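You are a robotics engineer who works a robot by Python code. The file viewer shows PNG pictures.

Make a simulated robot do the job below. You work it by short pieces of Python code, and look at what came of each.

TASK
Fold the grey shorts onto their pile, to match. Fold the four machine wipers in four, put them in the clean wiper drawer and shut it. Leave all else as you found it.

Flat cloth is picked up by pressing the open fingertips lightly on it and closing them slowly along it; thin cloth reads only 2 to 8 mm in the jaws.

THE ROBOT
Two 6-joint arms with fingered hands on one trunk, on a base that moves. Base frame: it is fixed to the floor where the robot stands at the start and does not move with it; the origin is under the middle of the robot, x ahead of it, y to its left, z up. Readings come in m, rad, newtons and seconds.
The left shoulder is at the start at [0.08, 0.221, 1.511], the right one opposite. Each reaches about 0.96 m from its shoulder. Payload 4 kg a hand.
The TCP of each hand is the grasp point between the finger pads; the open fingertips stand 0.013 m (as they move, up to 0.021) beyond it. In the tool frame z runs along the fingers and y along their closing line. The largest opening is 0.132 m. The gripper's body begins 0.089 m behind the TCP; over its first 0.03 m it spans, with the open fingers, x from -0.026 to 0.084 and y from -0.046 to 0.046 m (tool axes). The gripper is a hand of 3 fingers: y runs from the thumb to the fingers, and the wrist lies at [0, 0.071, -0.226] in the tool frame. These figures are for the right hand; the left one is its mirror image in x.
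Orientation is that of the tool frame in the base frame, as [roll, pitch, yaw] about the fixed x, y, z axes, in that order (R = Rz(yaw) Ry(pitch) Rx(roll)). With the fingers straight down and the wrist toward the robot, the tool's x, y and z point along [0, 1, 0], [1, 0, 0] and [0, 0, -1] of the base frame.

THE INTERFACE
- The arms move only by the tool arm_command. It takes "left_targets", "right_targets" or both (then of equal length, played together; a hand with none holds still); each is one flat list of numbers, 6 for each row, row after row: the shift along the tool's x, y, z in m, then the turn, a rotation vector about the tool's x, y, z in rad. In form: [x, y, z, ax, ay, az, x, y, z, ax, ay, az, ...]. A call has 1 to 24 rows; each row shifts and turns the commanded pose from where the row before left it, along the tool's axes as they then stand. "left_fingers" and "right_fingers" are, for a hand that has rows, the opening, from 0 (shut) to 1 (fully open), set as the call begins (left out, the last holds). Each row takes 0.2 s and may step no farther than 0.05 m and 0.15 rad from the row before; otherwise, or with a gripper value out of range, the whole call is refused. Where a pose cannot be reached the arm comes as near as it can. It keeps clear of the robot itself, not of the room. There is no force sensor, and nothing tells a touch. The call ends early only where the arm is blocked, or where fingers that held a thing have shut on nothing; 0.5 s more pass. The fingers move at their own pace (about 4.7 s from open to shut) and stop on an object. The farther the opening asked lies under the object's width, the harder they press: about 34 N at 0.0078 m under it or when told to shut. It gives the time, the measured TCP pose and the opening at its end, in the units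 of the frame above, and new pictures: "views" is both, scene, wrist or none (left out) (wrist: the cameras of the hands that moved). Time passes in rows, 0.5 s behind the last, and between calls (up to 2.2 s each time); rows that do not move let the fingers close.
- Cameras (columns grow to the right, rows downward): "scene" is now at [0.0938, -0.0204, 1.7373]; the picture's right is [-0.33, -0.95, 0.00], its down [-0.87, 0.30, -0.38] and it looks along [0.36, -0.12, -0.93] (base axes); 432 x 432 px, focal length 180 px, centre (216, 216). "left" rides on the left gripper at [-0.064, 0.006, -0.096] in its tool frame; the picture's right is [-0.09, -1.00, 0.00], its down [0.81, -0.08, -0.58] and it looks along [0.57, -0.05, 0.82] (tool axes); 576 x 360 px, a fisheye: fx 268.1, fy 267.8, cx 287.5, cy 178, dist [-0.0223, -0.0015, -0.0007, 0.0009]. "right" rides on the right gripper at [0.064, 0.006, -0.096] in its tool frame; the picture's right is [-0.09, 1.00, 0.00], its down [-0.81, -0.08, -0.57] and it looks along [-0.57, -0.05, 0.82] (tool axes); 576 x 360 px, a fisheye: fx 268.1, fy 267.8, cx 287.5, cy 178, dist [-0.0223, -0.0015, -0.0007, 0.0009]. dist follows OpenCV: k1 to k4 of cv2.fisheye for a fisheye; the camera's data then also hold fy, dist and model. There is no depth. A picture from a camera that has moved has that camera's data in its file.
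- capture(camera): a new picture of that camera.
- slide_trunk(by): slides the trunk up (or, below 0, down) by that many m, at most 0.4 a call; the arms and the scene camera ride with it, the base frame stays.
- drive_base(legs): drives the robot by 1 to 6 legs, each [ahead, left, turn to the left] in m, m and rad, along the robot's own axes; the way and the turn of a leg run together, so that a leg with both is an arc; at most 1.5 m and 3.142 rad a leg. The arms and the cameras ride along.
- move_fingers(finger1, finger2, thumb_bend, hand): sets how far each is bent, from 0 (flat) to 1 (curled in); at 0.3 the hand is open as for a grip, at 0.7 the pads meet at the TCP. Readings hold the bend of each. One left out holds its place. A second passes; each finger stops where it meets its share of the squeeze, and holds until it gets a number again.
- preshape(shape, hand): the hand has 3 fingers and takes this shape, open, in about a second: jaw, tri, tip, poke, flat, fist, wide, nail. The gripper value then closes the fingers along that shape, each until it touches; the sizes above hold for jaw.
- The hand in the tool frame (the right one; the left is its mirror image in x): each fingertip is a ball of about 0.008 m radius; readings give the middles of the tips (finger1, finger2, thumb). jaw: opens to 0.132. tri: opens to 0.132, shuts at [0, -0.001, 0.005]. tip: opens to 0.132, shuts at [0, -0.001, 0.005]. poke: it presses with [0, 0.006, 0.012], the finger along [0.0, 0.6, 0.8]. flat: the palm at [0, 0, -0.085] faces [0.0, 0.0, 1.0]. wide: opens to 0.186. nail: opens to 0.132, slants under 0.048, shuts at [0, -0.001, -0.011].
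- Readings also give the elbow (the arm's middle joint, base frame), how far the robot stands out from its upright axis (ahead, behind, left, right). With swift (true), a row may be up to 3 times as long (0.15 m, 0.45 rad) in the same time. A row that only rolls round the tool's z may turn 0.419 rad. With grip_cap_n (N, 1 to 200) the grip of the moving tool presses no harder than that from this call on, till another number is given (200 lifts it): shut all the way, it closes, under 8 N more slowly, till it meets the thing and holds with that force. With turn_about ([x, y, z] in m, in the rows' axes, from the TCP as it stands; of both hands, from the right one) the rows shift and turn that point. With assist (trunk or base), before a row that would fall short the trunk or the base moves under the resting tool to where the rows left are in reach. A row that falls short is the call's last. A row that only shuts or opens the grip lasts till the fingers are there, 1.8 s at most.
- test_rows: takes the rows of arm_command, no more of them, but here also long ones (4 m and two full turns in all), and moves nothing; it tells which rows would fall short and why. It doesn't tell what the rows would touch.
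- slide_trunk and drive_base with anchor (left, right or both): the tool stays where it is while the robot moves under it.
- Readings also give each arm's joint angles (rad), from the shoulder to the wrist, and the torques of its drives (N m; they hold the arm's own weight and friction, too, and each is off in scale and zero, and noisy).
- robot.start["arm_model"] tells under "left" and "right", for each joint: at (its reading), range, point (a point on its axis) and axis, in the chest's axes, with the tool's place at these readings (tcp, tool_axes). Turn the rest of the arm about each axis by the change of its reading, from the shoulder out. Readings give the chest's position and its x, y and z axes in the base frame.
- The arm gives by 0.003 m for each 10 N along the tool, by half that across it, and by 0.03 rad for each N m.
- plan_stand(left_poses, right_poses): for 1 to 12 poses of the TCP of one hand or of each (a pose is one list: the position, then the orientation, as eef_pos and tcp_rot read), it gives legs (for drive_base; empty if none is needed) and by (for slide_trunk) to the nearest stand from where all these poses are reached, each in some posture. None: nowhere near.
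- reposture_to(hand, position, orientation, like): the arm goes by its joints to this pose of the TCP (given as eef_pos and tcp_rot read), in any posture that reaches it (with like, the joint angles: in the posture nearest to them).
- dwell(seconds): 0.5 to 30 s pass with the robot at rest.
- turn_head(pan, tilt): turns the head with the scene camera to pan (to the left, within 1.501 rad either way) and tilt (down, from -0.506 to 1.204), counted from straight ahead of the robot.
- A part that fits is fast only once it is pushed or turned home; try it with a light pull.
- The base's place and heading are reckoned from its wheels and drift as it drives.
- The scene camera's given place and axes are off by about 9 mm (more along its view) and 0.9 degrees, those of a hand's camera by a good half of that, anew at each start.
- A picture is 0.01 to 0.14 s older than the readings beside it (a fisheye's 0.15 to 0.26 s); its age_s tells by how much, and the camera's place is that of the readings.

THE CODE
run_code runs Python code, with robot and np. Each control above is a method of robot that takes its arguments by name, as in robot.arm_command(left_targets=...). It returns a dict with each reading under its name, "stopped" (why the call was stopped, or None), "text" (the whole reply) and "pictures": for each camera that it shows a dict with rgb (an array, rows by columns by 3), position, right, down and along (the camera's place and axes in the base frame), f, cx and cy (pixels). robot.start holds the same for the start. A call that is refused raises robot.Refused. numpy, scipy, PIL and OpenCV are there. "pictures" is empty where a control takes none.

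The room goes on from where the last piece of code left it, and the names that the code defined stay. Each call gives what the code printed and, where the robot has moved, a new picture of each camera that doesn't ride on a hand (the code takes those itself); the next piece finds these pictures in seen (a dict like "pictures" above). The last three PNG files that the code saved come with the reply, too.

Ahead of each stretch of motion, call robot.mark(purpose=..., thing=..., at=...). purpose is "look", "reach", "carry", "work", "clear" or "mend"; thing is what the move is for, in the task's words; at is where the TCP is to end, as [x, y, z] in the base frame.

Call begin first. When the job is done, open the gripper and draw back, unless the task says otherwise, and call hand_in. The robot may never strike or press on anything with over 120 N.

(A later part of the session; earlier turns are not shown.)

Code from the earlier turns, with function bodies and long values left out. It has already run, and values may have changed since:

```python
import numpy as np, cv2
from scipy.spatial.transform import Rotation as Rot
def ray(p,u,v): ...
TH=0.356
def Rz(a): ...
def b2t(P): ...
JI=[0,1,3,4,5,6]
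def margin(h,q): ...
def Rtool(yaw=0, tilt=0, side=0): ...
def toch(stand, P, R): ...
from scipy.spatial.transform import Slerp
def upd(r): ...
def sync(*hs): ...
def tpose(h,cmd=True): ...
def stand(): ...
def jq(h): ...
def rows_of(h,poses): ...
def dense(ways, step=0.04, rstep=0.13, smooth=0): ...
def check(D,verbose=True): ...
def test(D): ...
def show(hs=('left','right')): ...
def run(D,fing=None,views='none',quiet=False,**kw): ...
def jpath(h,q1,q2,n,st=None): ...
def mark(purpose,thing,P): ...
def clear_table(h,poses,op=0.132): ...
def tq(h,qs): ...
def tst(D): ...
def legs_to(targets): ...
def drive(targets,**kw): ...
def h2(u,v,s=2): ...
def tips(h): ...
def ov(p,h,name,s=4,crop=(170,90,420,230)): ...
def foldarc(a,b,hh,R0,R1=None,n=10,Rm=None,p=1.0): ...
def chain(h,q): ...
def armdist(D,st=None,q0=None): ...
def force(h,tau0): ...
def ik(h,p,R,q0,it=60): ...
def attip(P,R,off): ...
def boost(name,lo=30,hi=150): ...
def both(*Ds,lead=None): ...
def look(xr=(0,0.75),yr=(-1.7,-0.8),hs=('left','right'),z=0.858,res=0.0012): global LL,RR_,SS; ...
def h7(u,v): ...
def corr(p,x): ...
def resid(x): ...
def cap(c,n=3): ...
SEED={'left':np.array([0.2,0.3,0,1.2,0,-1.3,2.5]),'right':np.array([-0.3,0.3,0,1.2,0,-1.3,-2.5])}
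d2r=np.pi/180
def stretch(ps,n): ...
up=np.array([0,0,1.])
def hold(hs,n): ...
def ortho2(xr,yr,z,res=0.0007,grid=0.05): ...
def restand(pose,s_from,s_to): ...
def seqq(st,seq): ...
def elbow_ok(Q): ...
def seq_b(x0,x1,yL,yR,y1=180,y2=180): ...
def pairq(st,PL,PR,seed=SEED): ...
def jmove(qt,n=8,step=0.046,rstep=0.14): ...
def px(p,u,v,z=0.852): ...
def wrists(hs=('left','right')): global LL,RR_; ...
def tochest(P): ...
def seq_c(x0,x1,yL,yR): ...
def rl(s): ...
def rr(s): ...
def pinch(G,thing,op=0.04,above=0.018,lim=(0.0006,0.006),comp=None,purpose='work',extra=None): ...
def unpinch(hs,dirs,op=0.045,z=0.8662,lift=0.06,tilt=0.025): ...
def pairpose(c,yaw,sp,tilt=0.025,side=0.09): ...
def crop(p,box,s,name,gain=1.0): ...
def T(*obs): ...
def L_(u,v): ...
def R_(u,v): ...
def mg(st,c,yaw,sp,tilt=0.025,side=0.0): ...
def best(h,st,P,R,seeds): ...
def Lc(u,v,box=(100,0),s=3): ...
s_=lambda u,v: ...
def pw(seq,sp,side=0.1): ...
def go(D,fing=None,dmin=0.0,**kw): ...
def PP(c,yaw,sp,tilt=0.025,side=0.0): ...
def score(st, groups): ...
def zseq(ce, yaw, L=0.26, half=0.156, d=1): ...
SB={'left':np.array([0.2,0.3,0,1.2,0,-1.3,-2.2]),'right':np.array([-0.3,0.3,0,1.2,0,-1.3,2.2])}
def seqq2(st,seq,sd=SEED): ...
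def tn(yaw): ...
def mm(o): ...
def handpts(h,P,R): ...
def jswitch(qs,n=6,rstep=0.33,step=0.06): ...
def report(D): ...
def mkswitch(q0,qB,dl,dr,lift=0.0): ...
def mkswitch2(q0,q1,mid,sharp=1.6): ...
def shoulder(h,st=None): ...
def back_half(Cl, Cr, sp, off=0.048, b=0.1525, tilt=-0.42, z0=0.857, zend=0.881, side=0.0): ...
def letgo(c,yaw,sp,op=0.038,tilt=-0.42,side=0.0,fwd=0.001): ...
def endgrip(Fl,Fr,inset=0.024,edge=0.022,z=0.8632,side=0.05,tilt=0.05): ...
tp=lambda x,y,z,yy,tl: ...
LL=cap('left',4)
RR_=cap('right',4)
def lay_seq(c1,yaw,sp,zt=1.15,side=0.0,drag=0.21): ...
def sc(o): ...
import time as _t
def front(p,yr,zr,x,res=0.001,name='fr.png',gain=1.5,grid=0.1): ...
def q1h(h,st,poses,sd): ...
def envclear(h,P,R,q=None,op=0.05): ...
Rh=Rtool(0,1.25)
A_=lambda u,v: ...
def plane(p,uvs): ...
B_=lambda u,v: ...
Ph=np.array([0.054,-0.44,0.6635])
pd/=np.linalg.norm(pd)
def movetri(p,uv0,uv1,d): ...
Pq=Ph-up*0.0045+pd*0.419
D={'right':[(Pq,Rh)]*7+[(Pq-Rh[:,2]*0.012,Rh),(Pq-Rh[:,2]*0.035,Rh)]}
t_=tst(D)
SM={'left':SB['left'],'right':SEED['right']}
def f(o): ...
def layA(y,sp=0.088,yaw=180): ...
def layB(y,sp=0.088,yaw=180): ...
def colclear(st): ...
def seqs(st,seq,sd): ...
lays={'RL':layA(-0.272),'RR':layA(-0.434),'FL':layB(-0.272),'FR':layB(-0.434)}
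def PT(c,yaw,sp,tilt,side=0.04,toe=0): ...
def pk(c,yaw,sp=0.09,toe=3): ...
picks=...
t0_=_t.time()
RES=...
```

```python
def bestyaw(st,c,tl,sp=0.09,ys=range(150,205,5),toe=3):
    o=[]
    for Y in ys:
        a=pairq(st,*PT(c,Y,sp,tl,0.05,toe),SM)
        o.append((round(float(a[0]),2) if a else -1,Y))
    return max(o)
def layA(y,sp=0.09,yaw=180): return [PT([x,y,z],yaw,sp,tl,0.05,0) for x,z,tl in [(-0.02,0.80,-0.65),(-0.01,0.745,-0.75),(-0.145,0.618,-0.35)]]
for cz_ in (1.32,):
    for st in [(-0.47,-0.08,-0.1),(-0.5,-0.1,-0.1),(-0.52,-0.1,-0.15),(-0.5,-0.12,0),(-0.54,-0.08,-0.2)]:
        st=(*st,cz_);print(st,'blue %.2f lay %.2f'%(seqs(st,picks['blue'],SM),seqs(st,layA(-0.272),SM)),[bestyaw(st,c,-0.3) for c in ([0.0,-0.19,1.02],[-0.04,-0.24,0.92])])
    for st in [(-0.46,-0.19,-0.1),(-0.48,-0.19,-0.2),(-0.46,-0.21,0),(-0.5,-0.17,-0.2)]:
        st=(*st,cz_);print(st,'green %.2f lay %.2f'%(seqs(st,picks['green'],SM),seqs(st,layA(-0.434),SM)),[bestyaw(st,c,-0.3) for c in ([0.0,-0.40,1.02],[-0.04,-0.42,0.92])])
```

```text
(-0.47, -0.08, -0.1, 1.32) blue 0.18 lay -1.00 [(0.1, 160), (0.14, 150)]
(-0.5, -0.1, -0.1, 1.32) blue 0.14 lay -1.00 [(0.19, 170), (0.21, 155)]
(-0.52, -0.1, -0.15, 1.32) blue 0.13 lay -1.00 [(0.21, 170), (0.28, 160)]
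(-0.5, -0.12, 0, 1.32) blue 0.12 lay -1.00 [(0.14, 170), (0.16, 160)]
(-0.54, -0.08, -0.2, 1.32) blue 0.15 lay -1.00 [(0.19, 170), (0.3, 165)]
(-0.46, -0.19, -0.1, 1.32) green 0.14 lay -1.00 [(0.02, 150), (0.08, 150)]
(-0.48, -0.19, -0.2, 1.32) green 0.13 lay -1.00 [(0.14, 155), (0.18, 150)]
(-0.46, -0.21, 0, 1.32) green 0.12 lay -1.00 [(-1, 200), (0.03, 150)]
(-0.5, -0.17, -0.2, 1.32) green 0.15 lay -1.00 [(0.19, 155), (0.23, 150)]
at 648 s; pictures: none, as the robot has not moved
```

```python
def trace(st,seq,sd,n=4,pr=True):
    # follows the poses in small steps, as the arm would
    q={h:np.array(sd[h],float) for h in sd};prev=None;out=[]
    for PL,PR in seq:
        cur={'left':PL,'right':PR};m=9;dq=0
        for h in cur:
            path=stretch([prev[h],cur[h]],n+1)[1:] if prev else [cur[h]]
            for P,R in path:
                q2,e=ik(h,*toch(st,P,R),q[h],60);dq=max(dq,np.abs(q2-q[h]).max() if prev else 0);q[h]=q2
                m=min(m,margin(h,q2) if e<1.5e-3 else -e)
        ad=np.linalg.norm(chain('left',q['left'])[:,None]-chain('right',q['right'])[None],axis=2).min()
        out.append((m,min(q['left'][3],q['right'][3]),ad,dq));prev=cur
        if pr: print('   m %.2f ad %.3f dq %.2f'%(m,ad,dq),q['left'][JI].round(2),q['right'][JI].round(2))
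    return np.array(out)
st=(-0.5,-0.1,-0.1,1.32)
for tls in [(-0.65,-0.75,-0.5,-0.35),(-0.35,-0.4,-0.35,-0.3)]:
    print(tls)
    seq=[PT([0.125,-0.125,0.865],175,0.09,0.025,0.05,3),PT([0.09,-0.14,1.02],173,0.09,-0.15,0.05,3),PT([0,-0.19,1.02],168,0.09,-0.3,0.05,3),PT([-0.04,-0.24,0.92],160,0.09,-0.35,0.05,3)]+[PT([x,-0.272,z],Y,0.09,tl,0.05,0) for (x,z,Y),tl in zip([(-0.03,0.80,165),(-0.02,0.745,175),(-0.08,0.68,180),(-0.15,0.618,180)],tls)]
    trace(st,seq,SM)
```

```text
(-0.65, -0.75, -0.5, -0.35)
   m 0.19 ad 0.090 dq 0.00 [-0.27  0.36  1.64 -0.17 -1.35 -2.81] [-0.4   0.43  1.53 -0.24 -1.33 -2.7 ]
   m 0.13 ad 0.090 dq 0.13 [-0.35  0.42  2.03 -0.24 -1.63 -2.87] [-0.44  0.44  1.98 -0.34 -1.63 -2.78]
   m 0.15 ad 0.090 dq 0.11 [-0.58  0.23  2.27 -0.4  -1.56 -2.8 ] [-0.47  0.15  2.38 -0.49 -1.61 -2.76]
   m 0.17 ad 0.090 dq 0.09 [-0.72  0.02  2.14 -0.44 -1.21 -2.67] [-0.45 -0.2   2.37 -0.62 -1.31 -2.5 ]
   m 0.25 ad 0.090 dq 0.26 [-0.86 -0.11  1.77 -1.12 -0.73 -1.94] [-0.34 -0.44  2.04 -1.06 -0.52 -2.  ]
   m 0.58 ad 0.090 dq 0.52 [-0.95 -0.04  1.48 -1.52 -0.92 -1.46] [-0.18 -0.41  1.8  -2.01 -0.14 -1.08]
   m -0.03 ad 0.078 dq 0.92 [-1.05 -0.02  1.4  -1.24 -1.07 -1.51] [-0.13 -0.45  1.77  0.01 -0.12 -3.  ]
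   m -0.03 ad 0.079 dq 0.03 [-1.16 -0.02  1.29 -1.13 -1.12 -1.41] [-0.13 -0.51  1.68  0.   -0.12 -3.  ]
(-0.35, -0.4, -0.35, -0.3)
   m 0.19 ad 0.090 dq 0.00 [-0.27  0.36  1.64 -0.17 -1.35 -2.81] [-0.4   0.43  1.53 -0.24 -1.33 -2.7 ]
   m 0.13 ad 0.090 dq 0.13 [-0.35  0.42  2.03 -0.24 -1.63 -2.87] [-0.44  0.44  1.98 -0.34 -1.63 -2.78]
   m 0.15 ad 0.090 dq 0.11 [-0.58  0.23  2.27 -0.4  -1.56 -2.8 ] [-0.47  0.15  2.38 -0.49 -1.61 -2.76]
   m 0.17 ad 0.090 dq 0.09 [-0.72  0.02  2.14 -0.44 -1.21 -2.67] [-0.45 -0.2   2.37 -0.62 -1.31 -2.5 ]
   m 0.25 ad 0.090 dq 0.13 [-0.78  0.    1.8  -0.62 -0.93 -2.37] [-0.25 -0.32  2.1  -0.44 -0.81 -2.59]
   m 0.10 ad 0.090 dq 0.11 [-0.84  0.02  1.6  -0.92 -0.94 -1.98] [-0.15 -0.31  1.91 -0.17 -0.51 -2.9 ]
   m -0.05 ad 0.075 dq 0.07 [-0.98 -0.01  1.46 -1.03 -1.05 -1.69] [-0.11 -0.41  1.81  0.05 -0.36 -3.  ]
   m -0.04 ad 0.077 dq 0.06 [-1.14 -0.02  1.31 -1.06 -1.1  -1.47] [-0.13 -0.5   1.7   0.02 -0.2  -3.  ]
at 648 s; pictures: none, as the robot has not moved
```

```python
for st in [(-0.54,-0.272,0,1.32),(-0.6,-0.272,0,1.32),(-0.6,-0.272,0,1.25)]:
    print(st,'A')
    trace(st,[PT([x,-0.272,z],180,0.09,tl,0.05,0) for x,z,tl in [(-0.0,1.02,-0.2),(-0.05,0.9,-0.45),(-0.03,0.80,-0.65),(-0.015,0.745,-0.7),(-0.08,0.68,-0.5),(-0.15,0.618,-0.3)]],SM)
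for st in [(-0.56,-0.272,0,1.32),(-0.62,-0.272,0,1.32)]:
    print(st,'B')
    trace(st,[PT([x,-0.272,z],180,0.09,tl,0.05,0) for x,z,tl in [(-0.03,1.02,-0.2),(-0.2,0.92,-0.1),(-0.285,0.8,0),(-0.285,0.745,0.0),(-0.22,0.68,0.15),(-0.155,0.618,0.3)]],SM)
```

```text
(-0.54, -0.272, 0, 1.32) A
   m 0.16 ad 0.090 dq 0.00 [-0.44  0.3   2.2  -0.31 -1.64 -2.85] [-0.44  0.3   2.2  -0.31 -1.64 -2.85]
   m 0.20 ad 0.090 dq 0.15 [-0.59 -0.16  2.22 -0.57 -1.05 -2.54] [-0.59 -0.16  2.22 -0.57 -1.05 -2.54]
   m 0.41 ad 0.090 dq 0.19 [-0.61 -0.25  1.9  -1.07 -0.64 -1.98] [-0.61 -0.25  1.9  -1.07 -0.64 -1.98]
   m 0.72 ad 0.090 dq 0.10 [-0.59 -0.21  1.67 -1.41 -0.55 -1.61] [-0.59 -0.21  1.67 -1.41 -0.55 -1.61]
   m 0.89 ad 0.090 dq 0.06 [-0.67 -0.27  1.64 -1.21 -0.62 -1.71] [-0.67 -0.27  1.64 -1.21 -0.62 -1.7 ]
   m 0.85 ad 0.090 dq 0.05 [-0.76 -0.3   1.57 -1.03 -0.69 -1.74] [-0.76 -0.3   1.57 -1.03 -0.69 -1.74]
(-0.6, -0.272, 0, 1.32) A
   m 0.14 ad 0.090 dq 0.00 [-0.39  0.41  2.01 -0.26 -1.56 -2.86] [-0.39  0.41  2.01 -0.26 -1.56 -2.86]
   m 0.17 ad 0.090 dq 0.15 [-0.49 -0.02  2.08 -0.49 -1.01 -2.62] [-0.49 -0.02  2.08 -0.49 -1.01 -2.62]
   m 0.46 ad 0.090 dq 0.19 [-0.51 -0.11  1.77 -0.97 -0.56 -2.09] [-0.51 -0.11  1.77 -0.97 -0.56 -2.09]
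   m 0.85 ad 0.090 dq 0.13 [-0.5  -0.07  1.54 -1.38 -0.46 -1.66] [-0.49 -0.07  1.54 -1.38 -0.46 -1.66]
   m 1.01 ad 0.090 dq 0.07 [-0.55 -0.14  1.52 -1.14 -0.52 -1.81] [-0.55 -0.14  1.52 -1.14 -0.52 -1.81]
   m 0.97 ad 0.090 dq 0.05 [-0.61 -0.18  1.47 -0.95 -0.59 -1.89] [-0.61 -0.18  1.47 -0.95 -0.59 -1.89]
(-0.6, -0.272, 0, 1.25) A
   m 0.10 ad 0.090 dq 0.00 [-0.38  0.56  2.05 -0.26 -1.73 -2.91] [-0.38  0.55  2.05 -0.26 -1.73 -2.91]
   m 0.12 ad 0.090 dq 0.15 [-0.49  0.07  2.21 -0.44 -1.2  -2.73] [-0.49  0.07  2.21 -0.44 -1.2  -2.73]
   m 0.33 ad 0.090 dq 0.14 [-0.51 -0.1   1.96 -0.76 -0.69 -2.36] [-0.51 -0.1   1.96 -0.76 -0.69 -2.36]
   m 0.65 ad 0.090 dq 0.09 [-0.49 -0.09  1.77 -1.02 -0.53 -2.06] [-0.49 -0.09  1.77 -1.02 -0.53 -2.06]
   m 0.79 ad 0.090 dq 0.04 [-0.55 -0.17  1.76 -0.87 -0.63 -2.13] [-0.55 -0.17  1.76 -0.87 -0.63 -2.13]
   m 0.81 ad 0.090 dq 0.03 [-0.61 -0.24  1.73 -0.75 -0.72 -2.14] [-0.61 -0.24  1.73 -0.75 -0.72 -2.14]
(-0.56, -0.272, 0, 1.32) B
   m 0.16 ad 0.090 dq 0.00 [-0.46  0.29  2.23 -0.32 -1.65 -2.84] [-0.46  0.29  2.23 -0.32 -1.65 -2.84]
   m 0.09 ad 0.090 dq 0.12 [-0.72 -0.2   2.47 -0.46 -1.59 -2.58] [-0.72 -0.2   2.47 -0.46 -1.59 -2.58]
   m 0.12 ad 0.090 dq 0.10 [-0.93 -0.46  2.31 -0.52 -1.38 -2.22] [-0.93 -0.46  2.31 -0.52 -1.38 -2.22]
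   m 0.29 ad 0.090 dq 0.04 [-0.93 -0.48  2.16 -0.54 -1.24 -2.13] [-0.93 -0.48  2.16 -0.54 -1.24 -2.13]
   m 0.47 ad 0.090 dq 0.09 [-0.64 -0.27  1.85 -0.31 -1.12 -2.41] [-0.64 -0.27  1.85 -0.31 -1.12 -2.41]
   m 0.41 ad 0.090 dq 0.12 [-0.47 -0.02  1.43 -0.16 -1.05 -2.59] [-0.47 -0.02  1.43 -0.16 -1.05 -2.59]
(-0.62, -0.272, 0, 1.32) B
   m 0.14 ad 0.090 dq 0.00 [-0.39  0.39  2.05 -0.27 -1.57 -2.86] [-0.39  0.39  2.05 -0.27 -1.57 -2.86]
   m 0.17 ad 0.090 dq 0.12 [-0.59 -0.07  2.35 -0.37 -1.56 -2.67] [-0.59 -0.07  2.35 -0.37 -1.56 -2.67]
   m 0.23 ad 0.090 dq 0.08 [-0.73 -0.34  2.23 -0.42 -1.33 -2.41] [-0.73 -0.34  2.23 -0.42 -1.33 -2.41]
   m 0.37 ad 0.090 dq 0.04 [-0.73 -0.36  2.08 -0.45 -1.18 -2.34] [-0.73 -0.36  2.08 -0.45 -1.18 -2.34]
   m 0.47 ad 0.090 dq 0.10 [-0.53 -0.14  1.73 -0.26 -1.1  -2.53] [-0.53 -0.14  1.73 -0.26 -1.1  -2.53]
   m 0.34 ad 0.090 dq 0.14 [-0.41  0.13  1.25 -0.14 -1.01 -2.66] [-0.41  0.13  1.25 -0.14 -1.01 -2.66]
at 648 s; pictures: none, as the robot has not moved
```

```python
BOX={'table':([0.025,-2.1,0.815],[0.77,-0.02,0.851]),'cab':([0.07,-0.61,0.745],[0.6,-0.12,0.82]),'front':([-0.337,-0.6,0.58],[-0.303,-0.105,0.747]),'bar':([-0.386,-0.56,0.652],[-0.335,-0.31,0.672]),
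     'lw':([-0.31,-0.128,0.59],[0.3,-0.118,0.732]),'rw':([-0.31,-0.588,0.59],[0.3,-0.578,0.732])}
def hpts(h,P,R,op=0.0):
    s=1 if h=='right' else -1
    pts=[([0,op/2+0.008,0.005],0.009),([0,-op/2-0.008,0.005],0.009),([s*0.012,0.04+op/2,-0.04],0.014),([-s*0.012,0.04+op/2,-0.04],0.014),([0,-0.04-op/2,-0.04],0.014),([s*0.066,0.006,-0.104],0.02),([s*0.07,0.006,-0.13],0.02),([0,0,-0.11],0.045),([0,0.035,-0.17],0.048),([0,0.071,-0.226],0.06)]
    return np.array([p for p,_ in pts])@R.T+P,np.array([r for _,r in pts])
def clr(D,op=0.0,skip=()):
    out={}
    for k,(lo,hi) in BOX.items():
        if k in skip: continue
        m=9
        for h in D:
            for P,R in D[h]:
                X,rad=hpts(h,P,R,op);m=min(m,(np.linalg.norm(np.maximum(0,np.maximum(np.array(lo)-X,X-np.array(hi))),axis=1)-rad).min())
        out[k]=round(float(m),3)
    return out
print('blue fold',px(LL,889,143,0.858).round(3),px(LL,742,295,0.858).round(3),'green',px(LL,712,438,0.858).round(3),px(LL,573,540,0.858).round(3))
mark('reach','blue wiper',[0.12,-0.15,0.96])
r=upd(robot.slide_trunk(by=0.04));sync();print(stand(),tpose('left')[0],tpose('right')[0])
stB=(-0.5,-0.085,-0.1,stand()[3])
HB=PT([0.105,-0.13,0.965],175,0.13,0.0,0.05,3)
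HL,HR=[restand(p,stB,stand()) for p in HB];print(HL[0],HR[0])
Pr,Rr=tpose('right');P1_=Pr+np.array([-0.003,0,0.11])
qa,e=ik('right',*toch(stand(),P1_,Rr),jq('right'),100)
qe=pairq(stand(),HL,HR,SM)[2];print(qa.round(2),qe)
Wr=jpath('right',qa,qe['right'],12)
for P,R in Wr: print(P.round(3),R[:,2].round(2))
```

```text
blue fold [ 0.118 -0.055  0.858] [ 0.105 -0.204  0.858] green [ 0.197 -0.292  0.858] [ 0.164 -0.42   0.858]
(np.float64(-0.621898947239073), np.float64(-0.4567925124418445), -0.0020000000000000018, 1.3171) [-0.0797 -0.2496  1.0141] [-0.3978 -0.4319  0.708 ]
[-0.0161 -0.3774  0.965 ] [-0.0147 -0.5074  0.965 ]
[-1.78 -0.35  0.    2.04 -0.55 -1.78  1.68] {'left': array([-0.2859,  0.4304,  0.    ,  1.8592, -0.1857, -1.6131, -2.8457]), 'right': array([-0.3431,  0.454 ,  0.    ,  1.819 , -0.2056, -1.6014, -2.8187])}
[-0.381 -0.382  0.821] [ 0.92  0.15 -0.36]
[-0.359 -0.336  0.824] [ 0.86  0.31 -0.41]
[-0.335 -0.296  0.83 ] [ 0.76  0.44 -0.47]
[-0.31  -0.266  0.837] [ 0.64  0.56 -0.53]
[-0.282 -0.247  0.847] [ 0.5   0.63 -0.58]
[-0.252 -0.241  0.859] [ 0.36  0.68 -0.64]
[-0.219 -0.249  0.872] [ 0.23  0.67 -0.7 ]
[-0.182 -0.272  0.886] [ 0.11  0.63 -0.77]
[-0.143 -0.311  0.901] [ 0.03  0.54 -0.84]
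[-0.101 -0.364  0.918] [-0.02  0.4  -0.91]
[-0.058 -0.43   0.939] [-0.03  0.24 -0.97]
[-0.015 -0.507  0.965] [ 0.    0.05 -1.  ]
at 649 s; pictures: scene
```

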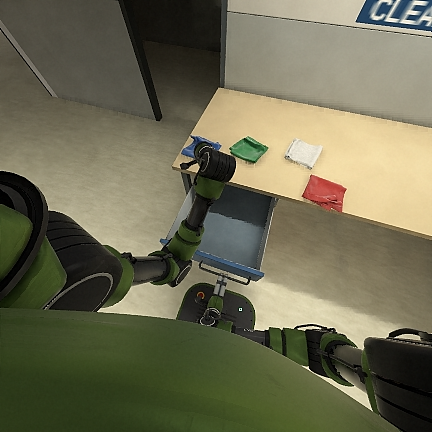

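```python
ss=np.linspace(0,1,13)[1:];PLc,RLc=tpose('left')
for w in (0.5,0.8):
    W2=[(P1_*0.5+Pr*0.5,Rr),(P1_,Rr)]+[((1-w)*P+w*(P1_+(HR[0]-P1_)*s)+np.array([0,-0.04*np.sin(np.pi*s**2),0]),R) for (P,R),s in zip(Wr,ss)]
    sl=Slerp([0,1],Rot.from_matrix([RLc,HL[1]]))
    WL=[(PLc,RLc)]*2+[(PLc+(HL[0]-PLc)*u,sl(u).as_matrix()) for u in np.clip((ss-0.3)/0.7,0,1)**1.5]
    D=dense({'left':WL,'right':W2},step=0.055,rstep=0.3,smooth=1)
    report(D);check(D);print(clr({'right':D['right'][2:],'left':D['left']},op=0.038));print(armdist(D).round(2));print(tst(D))
```

```text
rows 13 lowest 0.722 hand gap 0.119 armdist 0.130
left 13 rows, min margin 0.156 at 12, max dq 0.11 end q [-0.29  0.43  0.    1.86 -0.19 -1.61 -2.85]
right 13 rows, min margin 0.089 at 1, max dq 0.51 end q [-0.34  0.45  0.    1.82 -0.21 -1.6  -2.82]
{'table': 0.093, 'cab': 0.142, 'front': 0.054, 'bar': 0.108, 'lw': 0.258, 'rw': 0.159}
[0.22 0.2  0.18 0.17 0.17 0.17 0.17 0.18 0.18 0.17 0.15 0.14 0.13]
every row is in reach
rows 13 lowest 0.722 hand gap 0.126 armdist 0.130
left 13 rows, min margin 0.156 at 12, max dq 0.11 end q [-0.29  0.43  0.    1.86 -0.19 -1.61 -2.85]
right 13 rows, min margin 0.089 at 1, max dq 0.58 end q [-0.34  0.45  0.    1.82 -0.21 -1.6  -2.82]
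{'table': 0.095, 'cab': 0.142, 'front': 0.058, 'bar': 0.109, 'lw': 0.29, 'rw': 0.123}
[0.22 0.2  0.19 0.2  0.21 0.22 0.23 0.24 0.23 0.2  0.18 0.15 0.13]
every row is in reach
at 649 s; pictures: scene
```

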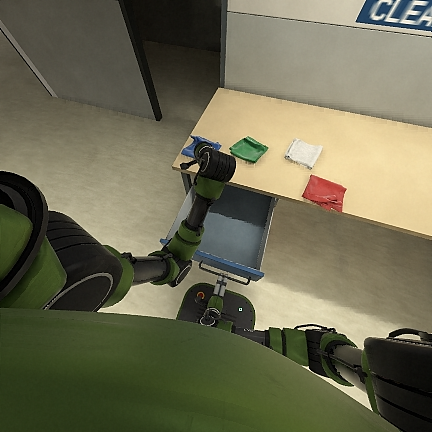

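```python
w=0.65
W2=[(P1_*0.5+Pr*0.5,Rr),(P1_,Rr)]+[((1-w)*P+w*(P1_+(HR[0]-P1_)*s)+np.array([0,-0.04*np.sin(np.pi*s**2),0]),R) for (P,R),s in zip(Wr,ss)]
D=dense({'left':WL,'right':W2},step=0.05,rstep=0.22,smooth=1)
mark('reach','blue wiper',HB[1][0])
r=go(D,dmin=0.12,swift=True)
if not r.get('bad'):
    r=drive([stB[:3]]);print(tpose('left')[0],tpose('right')[0])
wrists();ortho2((0.02,0.32),(-0.3,0.02),0.858,res=0.0006)
```

```text
left 17 rows, min margin 0.156 at 16, max dq 0.08 end q [-0.29  0.43  0.    1.86 -0.19 -1.61 -2.85]
right 17 rows, min margin 0.090 at 1, max dq 0.40 end q [-0.34  0.45  0.    1.82 -0.21 -1.6  -2.82]
every row is in reach armdist 0.130
left at [-0.0163 -0.378   0.9661] err mm [-0.2 -0.6  1.1] rot err 0.002 open 0.0398 bend [0.59, 0.58, 0.58]
right at [-0.015  -0.5081  0.9642] err mm [-0.3 -0.7 -0.8] rot err 0.002 open 0.0381 bend [0.59, 0.59, 0.59]
stopped None stand [-0.506 -0.074 -0.112  1.317]
[ 0.1074 -0.0645  0.9656] [ 0.0946 -0.1937  0.9637]
at 656 s; pictures: scene, l.png, r.png, o2.png
```

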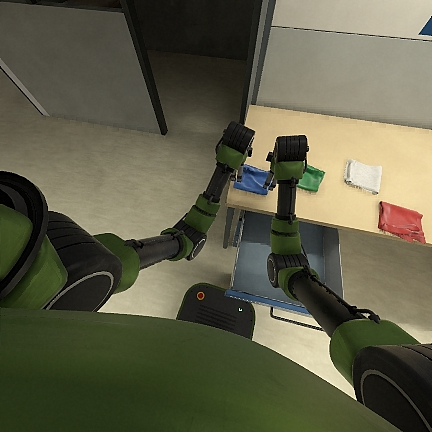

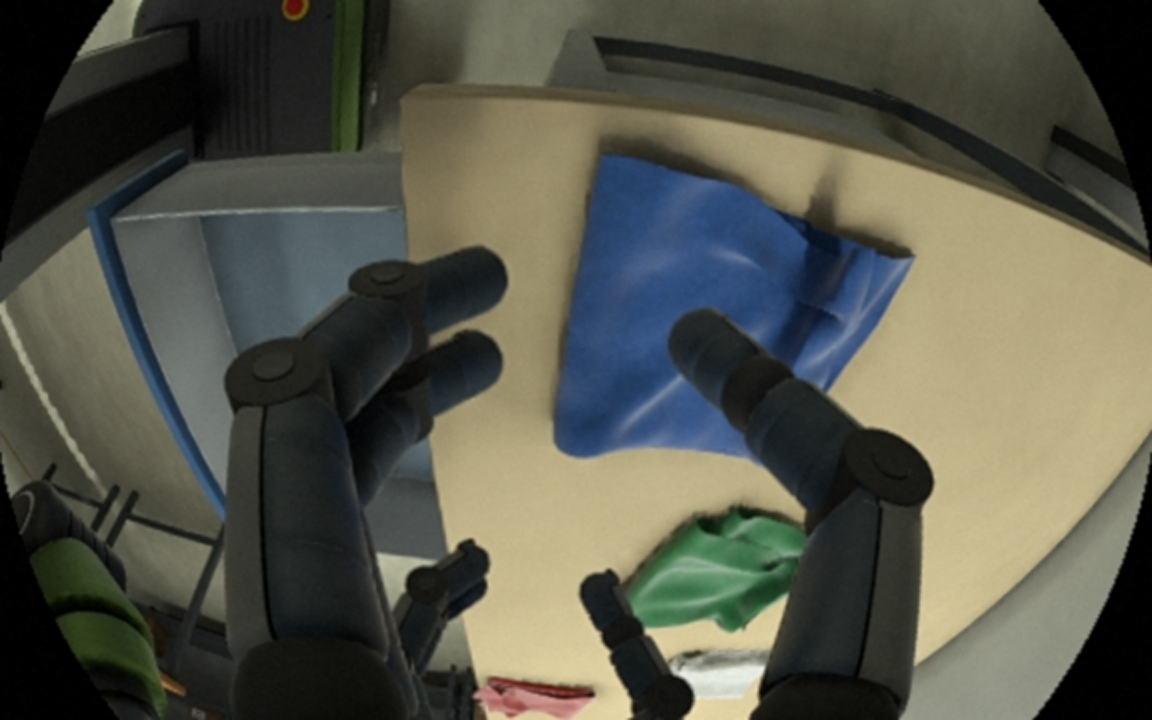

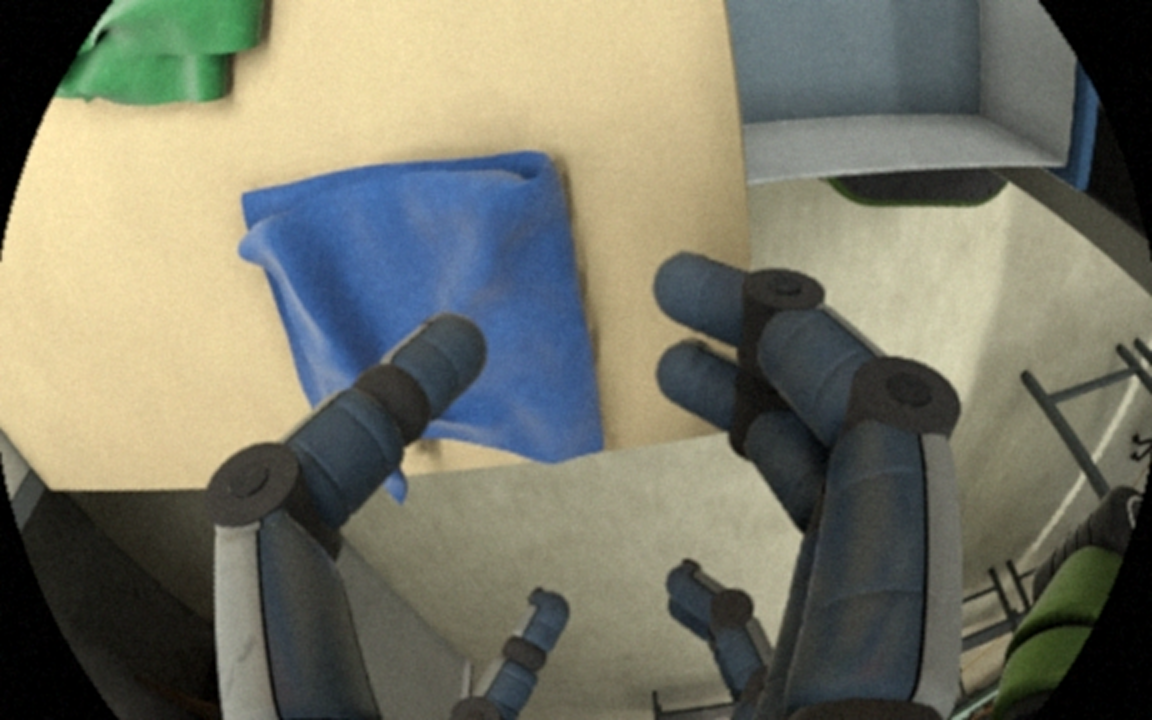

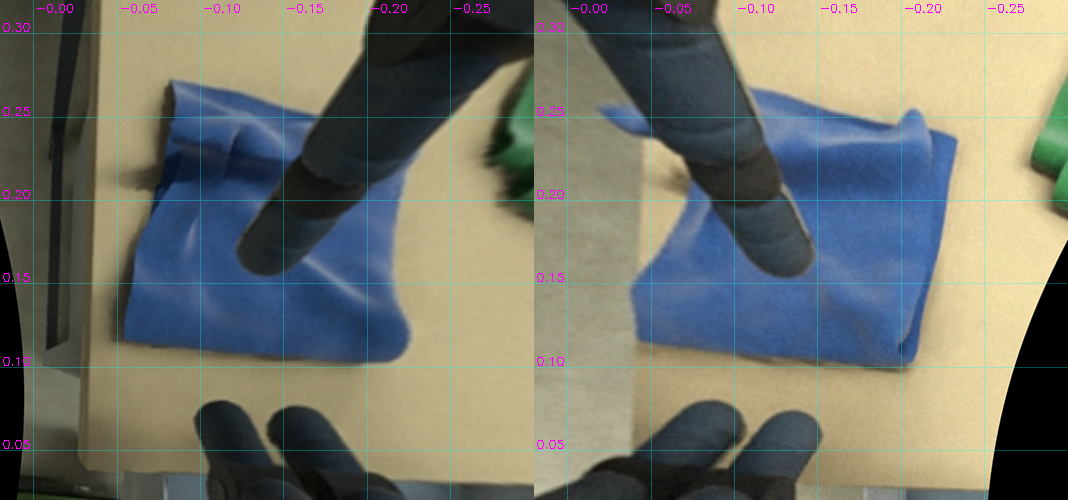

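```python
def foldgrip(El,Er,sp=0.09,ins=0.017,body=+1,z=0.8638,tilt=-0.04,side=0.05,toe=3):
    # El,Er: ends of the edge on the left / right hand's side; body=+1: cloth lies on the thumb side
    n=np.array(El,float)-np.array(Er,float);n[2]=0;n/=np.linalg.norm(n);t=np.array([n[1],-n[0],0]);yaw=np.degrees(np.arctan2(-t[1],-t[0]))%360
    c=(np.array(El)+np.array(Er))/2+t*ins*body;c[2]=z
    a,b=PT(c,yaw,sp,tilt,side,toe);return {'left':a,'right':b},c,yaw
print(T(L_(601,157),R_(603,449)),T(L_(558,443),R_(548,156)))
G,c0,yaw=foldgrip([0.115,-0.052,0],[0.098,-0.207,0],sp=0.09,toe=2)
print(c0,yaw);trace(stand(),[(G['left'],G['right']),PT(c0+[-0.01,0,0.165],yaw,0.09,-0.1,0.05,2)],{h:jq(h) for h in G})
ok=pinch(G,'blue wiper',op=0.038,above=0.025,purpose='carry',lim=(0.0003,0.007));print(ok)
wrists()
```

```text
(array([ 0.115, -0.052,  0.867]), array([0.001, 0.001])) (array([ 0.104, -0.207,  0.864]), array([0.002, 0.002]))
[ 0.1234 -0.1314  0.8638] 173.74096369487776
   m 0.22 ad 0.090 dq 0.00 [-0.32  0.36  1.63 -0.21 -1.28 -2.79] [-0.37  0.38  1.59 -0.24 -1.28 -2.74]
   m 0.14 ad 0.090 dq 0.10 [-0.33  0.53  1.9  -0.23 -1.65 -2.86] [-0.38  0.54  1.87 -0.26 -1.64 -2.83]
left at [ 0.1278 -0.0875  0.8661] err mm [-0.5 -0.9  2.3] rot err 0.004 open 0.0398 bend [0.59, 0.58, 0.58]
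right at [ 0.1182 -0.1767  0.8658] err mm [-0.3 -0.6  2. ] rot err 0.004 open 0.0384 bend [0.59, 0.59, 0.59]
left at [ 0.1277 -0.0879  0.8656] err mm [-0.6 -1.3  1.8] rot err 0.006 open 0.0051 bend [0.72, 0.71, 0.65]
right at [ 0.1184 -0.1758  0.8659] err mm [-0.1  0.3  2.1] rot err 0.005 open 0.0017 bend [0.72, 0.71, 0.66]
held? {'left': True, 'right': True}
True
at 663 s; pictures: scene, l.png, r.png
```

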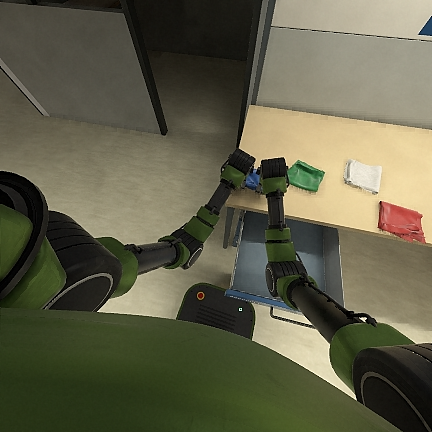

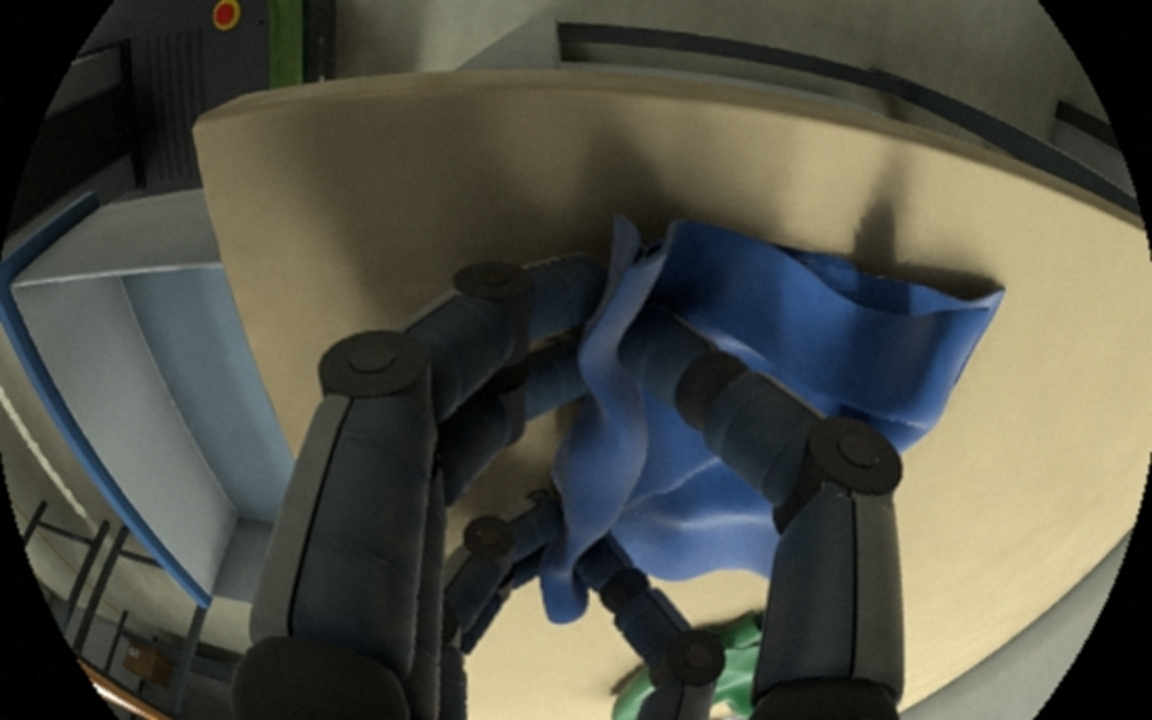

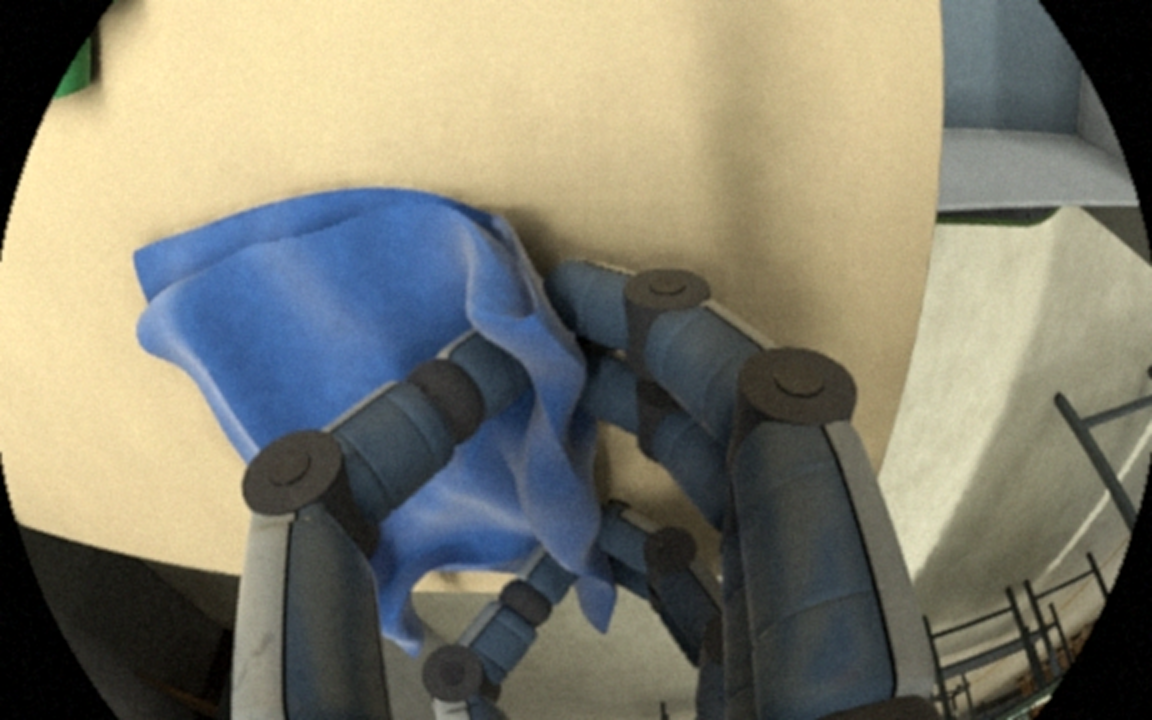

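```python
def pwt(seq,sp=0.09,side=0.05):
    W={'left':[],'right':[]}
    for c,Y,tl,toe in seq:
        a,b=PT(c,Y,sp,tl,side,toe);W['left'].append(a);W['right'].append(b)
    return W
S=[(c0+up*0.02+[0.003,0,0],yaw,-0.06,2),(c0+up*0.09+[0.005,0,0],yaw,-0.15,2),(np.array([0.10,-0.131,1.015]),175,-0.2,2)]
D=dense(pwt(S),step=[0.012,0.03,0.03],smooth=1)
mark('carry','blue wiper',[-0.14,-0.272,0.62])
r=go(D,dmin=0.08)
wrists();SS=cap('scene');crop(SS,(200,100,360,260),5,'s.png',1.3)
```

```text
left 7 rows, min margin 0.172 at 6, max dq 0.07 end q [-0.37  0.42  0.    2.   -0.29 -1.56 -2.83]
right 7 rows, min margin 0.166 at 6, max dq 0.08 end q [-0.4   0.44  0.    1.97 -0.28 -1.54 -2.84]
every row is in reach armdist 0.090
left at [ 0.1031 -0.0869  1.0154] err mm [-0.8 -0.7  0.4] rot err 0.002 open 0.0048 bend [0.72, 0.71, 0.65]
right at [ 0.0956 -0.1756  1.0151] err mm [-0.5  0.2  0.1] rot err 0.001 open 0.0017 bend [0.72, 0.71, 0.66]
at 667 s; pictures: scene, l.png, r.png, s.png
```

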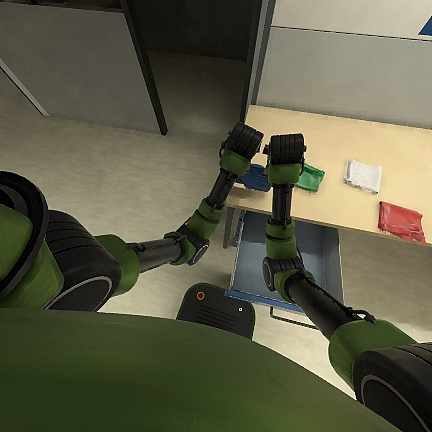

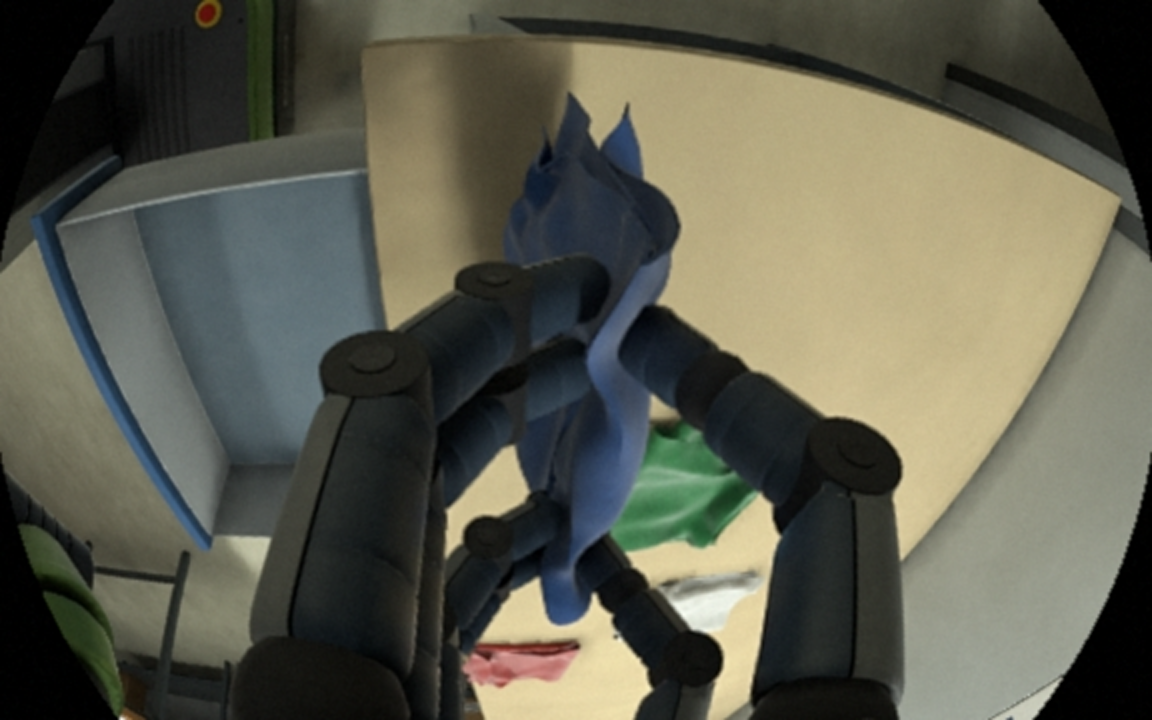

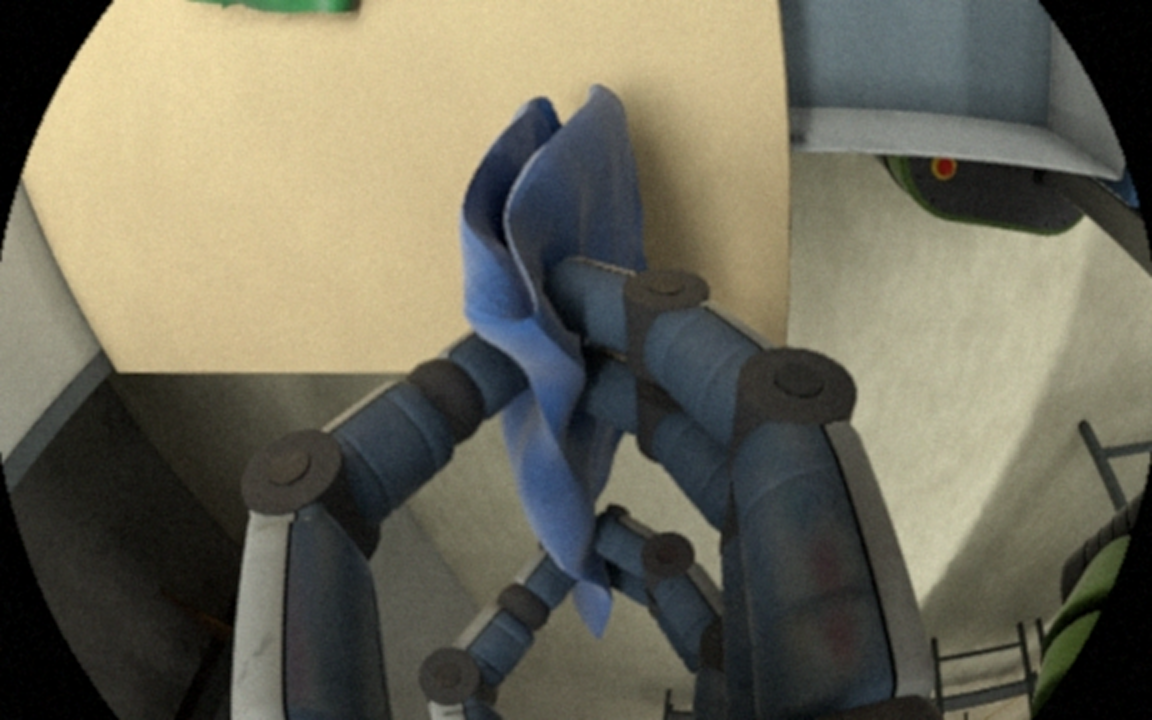

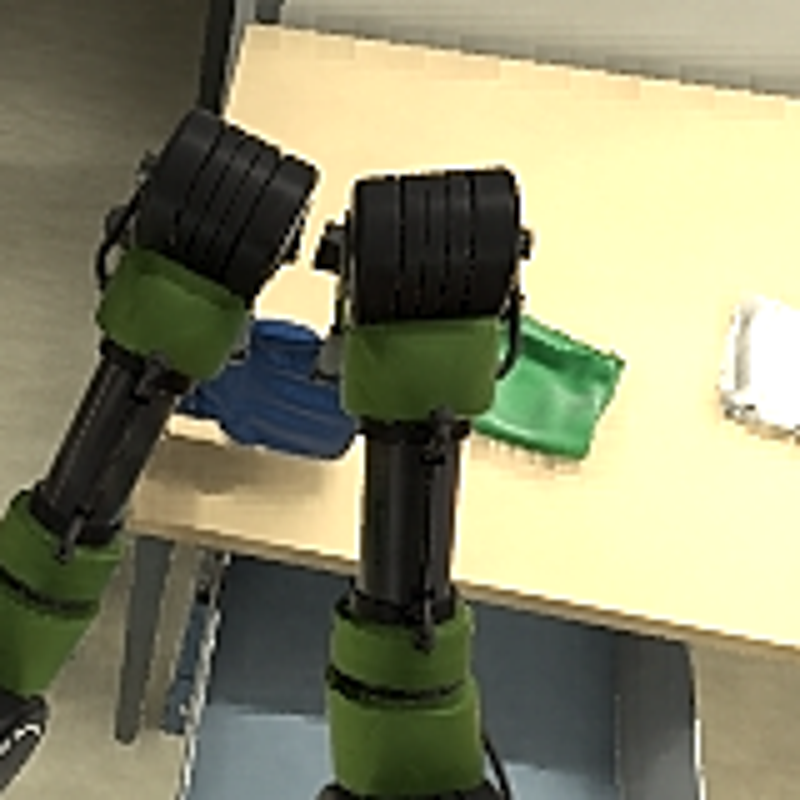

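```python
r=drive([(-0.585,-0.268,-0.02)]);print(tpose('left')[0],tpose('right')[0])
wrists();SS=cap('scene')
ortho2((-0.36,0.06),(-0.64,-0.08),0.731,res=0.001)
```

```text
stopped None stand [-0.583 -0.27  -0.018  1.317]
[ 0.0221 -0.2272  1.0156] [ 0.0228 -0.3166  1.0151]
at 670 s; pictures: scene, l.png, r.png, o2.png
```

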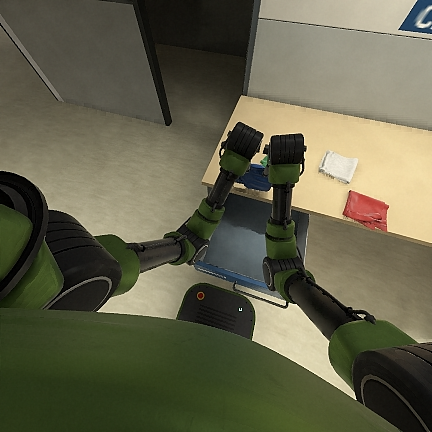

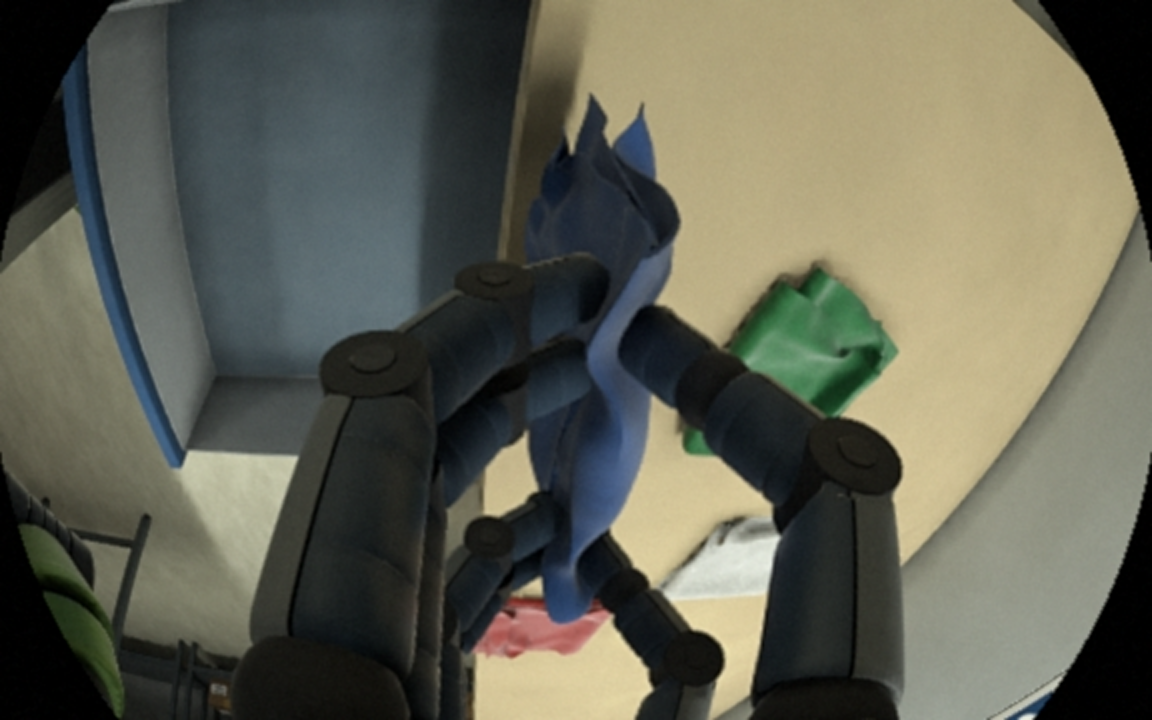

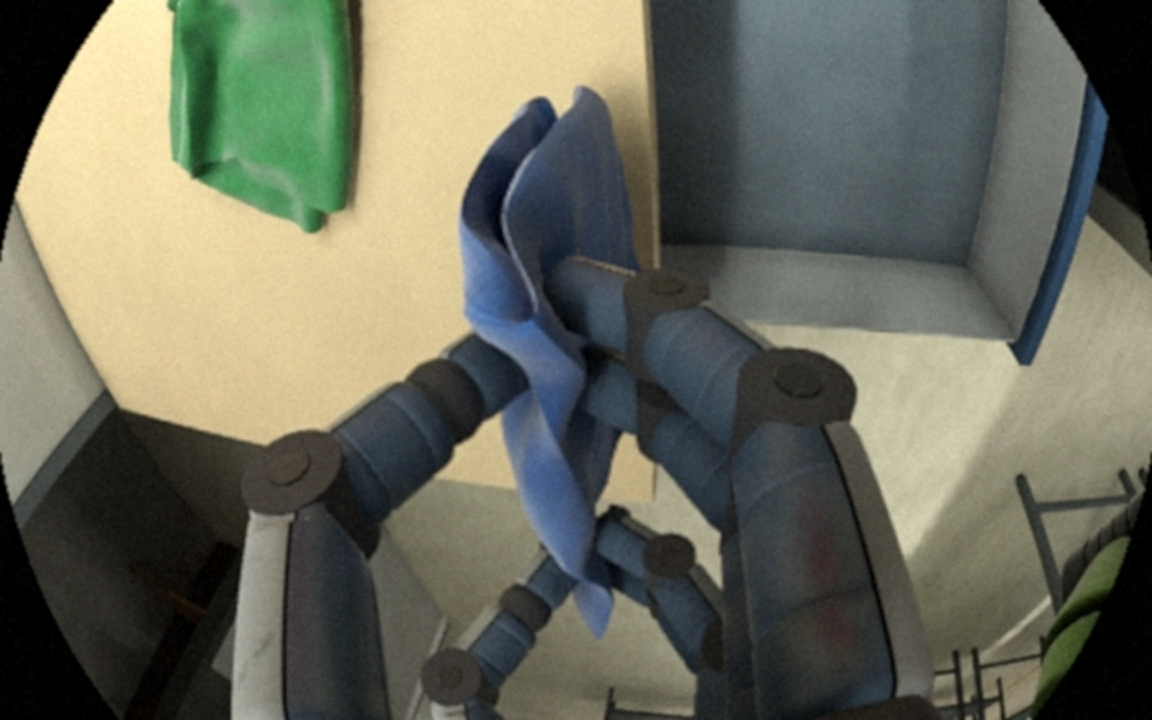

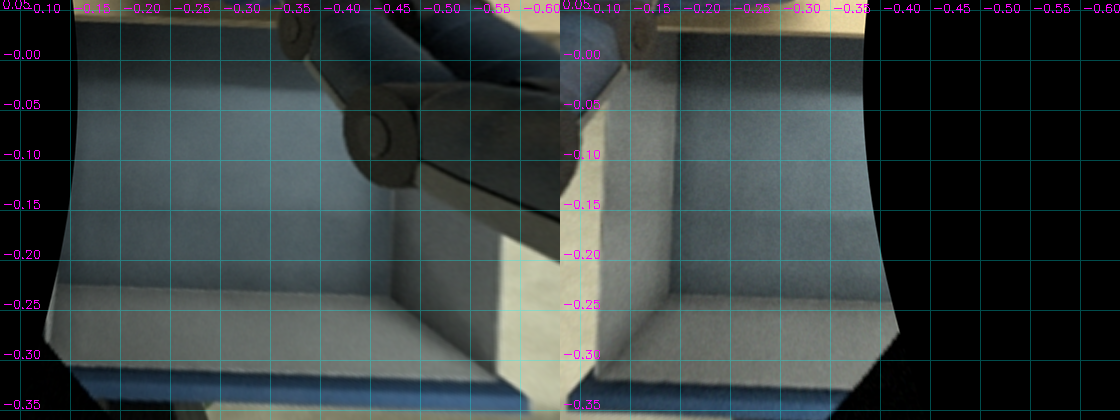

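```python
print('floor FL',T(L_(168,4),R_(968,266)),'top FL',T(L_(89,13),R_(1011,341)))
for z in (0.59,0.6,0.61): print(z,px(RR_,968,266,z).round(3),px(LL,168,4,z).round(3),px(LL,215,377,z).round(3),px(RR_,662,246,z).round(3))
for z in (0.725,0.735): print(z,px(RR_,1011,341,z).round(3),px(RR_,760,322,z).round(3),px(LL,186,450,z).round(3))
print('table edge',px(LL,540,5,0.8505).round(3),px(RR_,644,5,0.8505).round(3),px(RR_,654,499,0.8505).round(3))
for y in (-0.19,-0.2): 
    for uv in [(591,95),(643,103),(565,135)]:
        o,d=ray(LL,*h2(*uv));o=b2t(o);d=d@Rz(TH);print(y,uv,(o+d*(y-o[1])/d[1]).round(3))
for uv in [(582,88),(540,98)]:
    o,d=ray(RR_,*h2(*uv));o=b2t(o);d=d@Rz(TH);print(uv,[(o+d*(z-o[2])/d[2]).round(3) for z in (0.88,0.895)])
```

```text
floor FL (array([-0.299, -0.131,  0.616]), array([0.007, 0.007])) top FL (array([-0.296, -0.126,  0.745]), array([0.004, 0.004]))
0.59 [-0.323 -0.117  0.59 ] [-0.305 -0.129  0.59 ] [-0.327 -0.59   0.59 ] [ 0.038 -0.126  0.59 ]
0.6 [-0.317 -0.122  0.6  ] [-0.299 -0.13   0.6  ] [-0.321 -0.582  0.6  ] [ 0.037 -0.131  0.6  ]
0.61 [-0.311 -0.127  0.61 ] [-0.293 -0.131  0.61 ] [-0.315 -0.573  0.61 ] [ 0.036 -0.136  0.61 ]
0.725 [-0.317 -0.111  0.725] [-0.055 -0.122  0.725] [-0.321 -0.584  0.725]
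0.735 [-0.308 -0.118  0.735] [-0.053 -0.129  0.735] [-0.312 -0.572  0.735]
table edge [ 0.03  -0.158  0.85 ] [ 0.016 -0.381  0.85 ] [ 0.028 -0.038  0.85 ]
-0.19 (591, 95) [ 0.044 -0.19   0.914]
-0.19 (643, 103) [ 0.062 -0.19   0.919]
-0.19 (565, 135) [ 0.023 -0.19   0.98 ]
-0.2 (591, 95) [ 0.059 -0.2    0.853]
-0.2 (643, 103) [ 0.083 -0.2    0.859]
-0.2 (565, 135) [ 0.031 -0.2    0.94 ]
(582, 88) [array([ 0.043, -0.347,  0.88 ]), array([ 0.04 , -0.349,  0.895])]
(540, 98) [array([ 0.062, -0.344,  0.88 ]), array([ 0.058, -0.347,  0.895])]
at 670 s; pictures: none, as the robot has not moved
```

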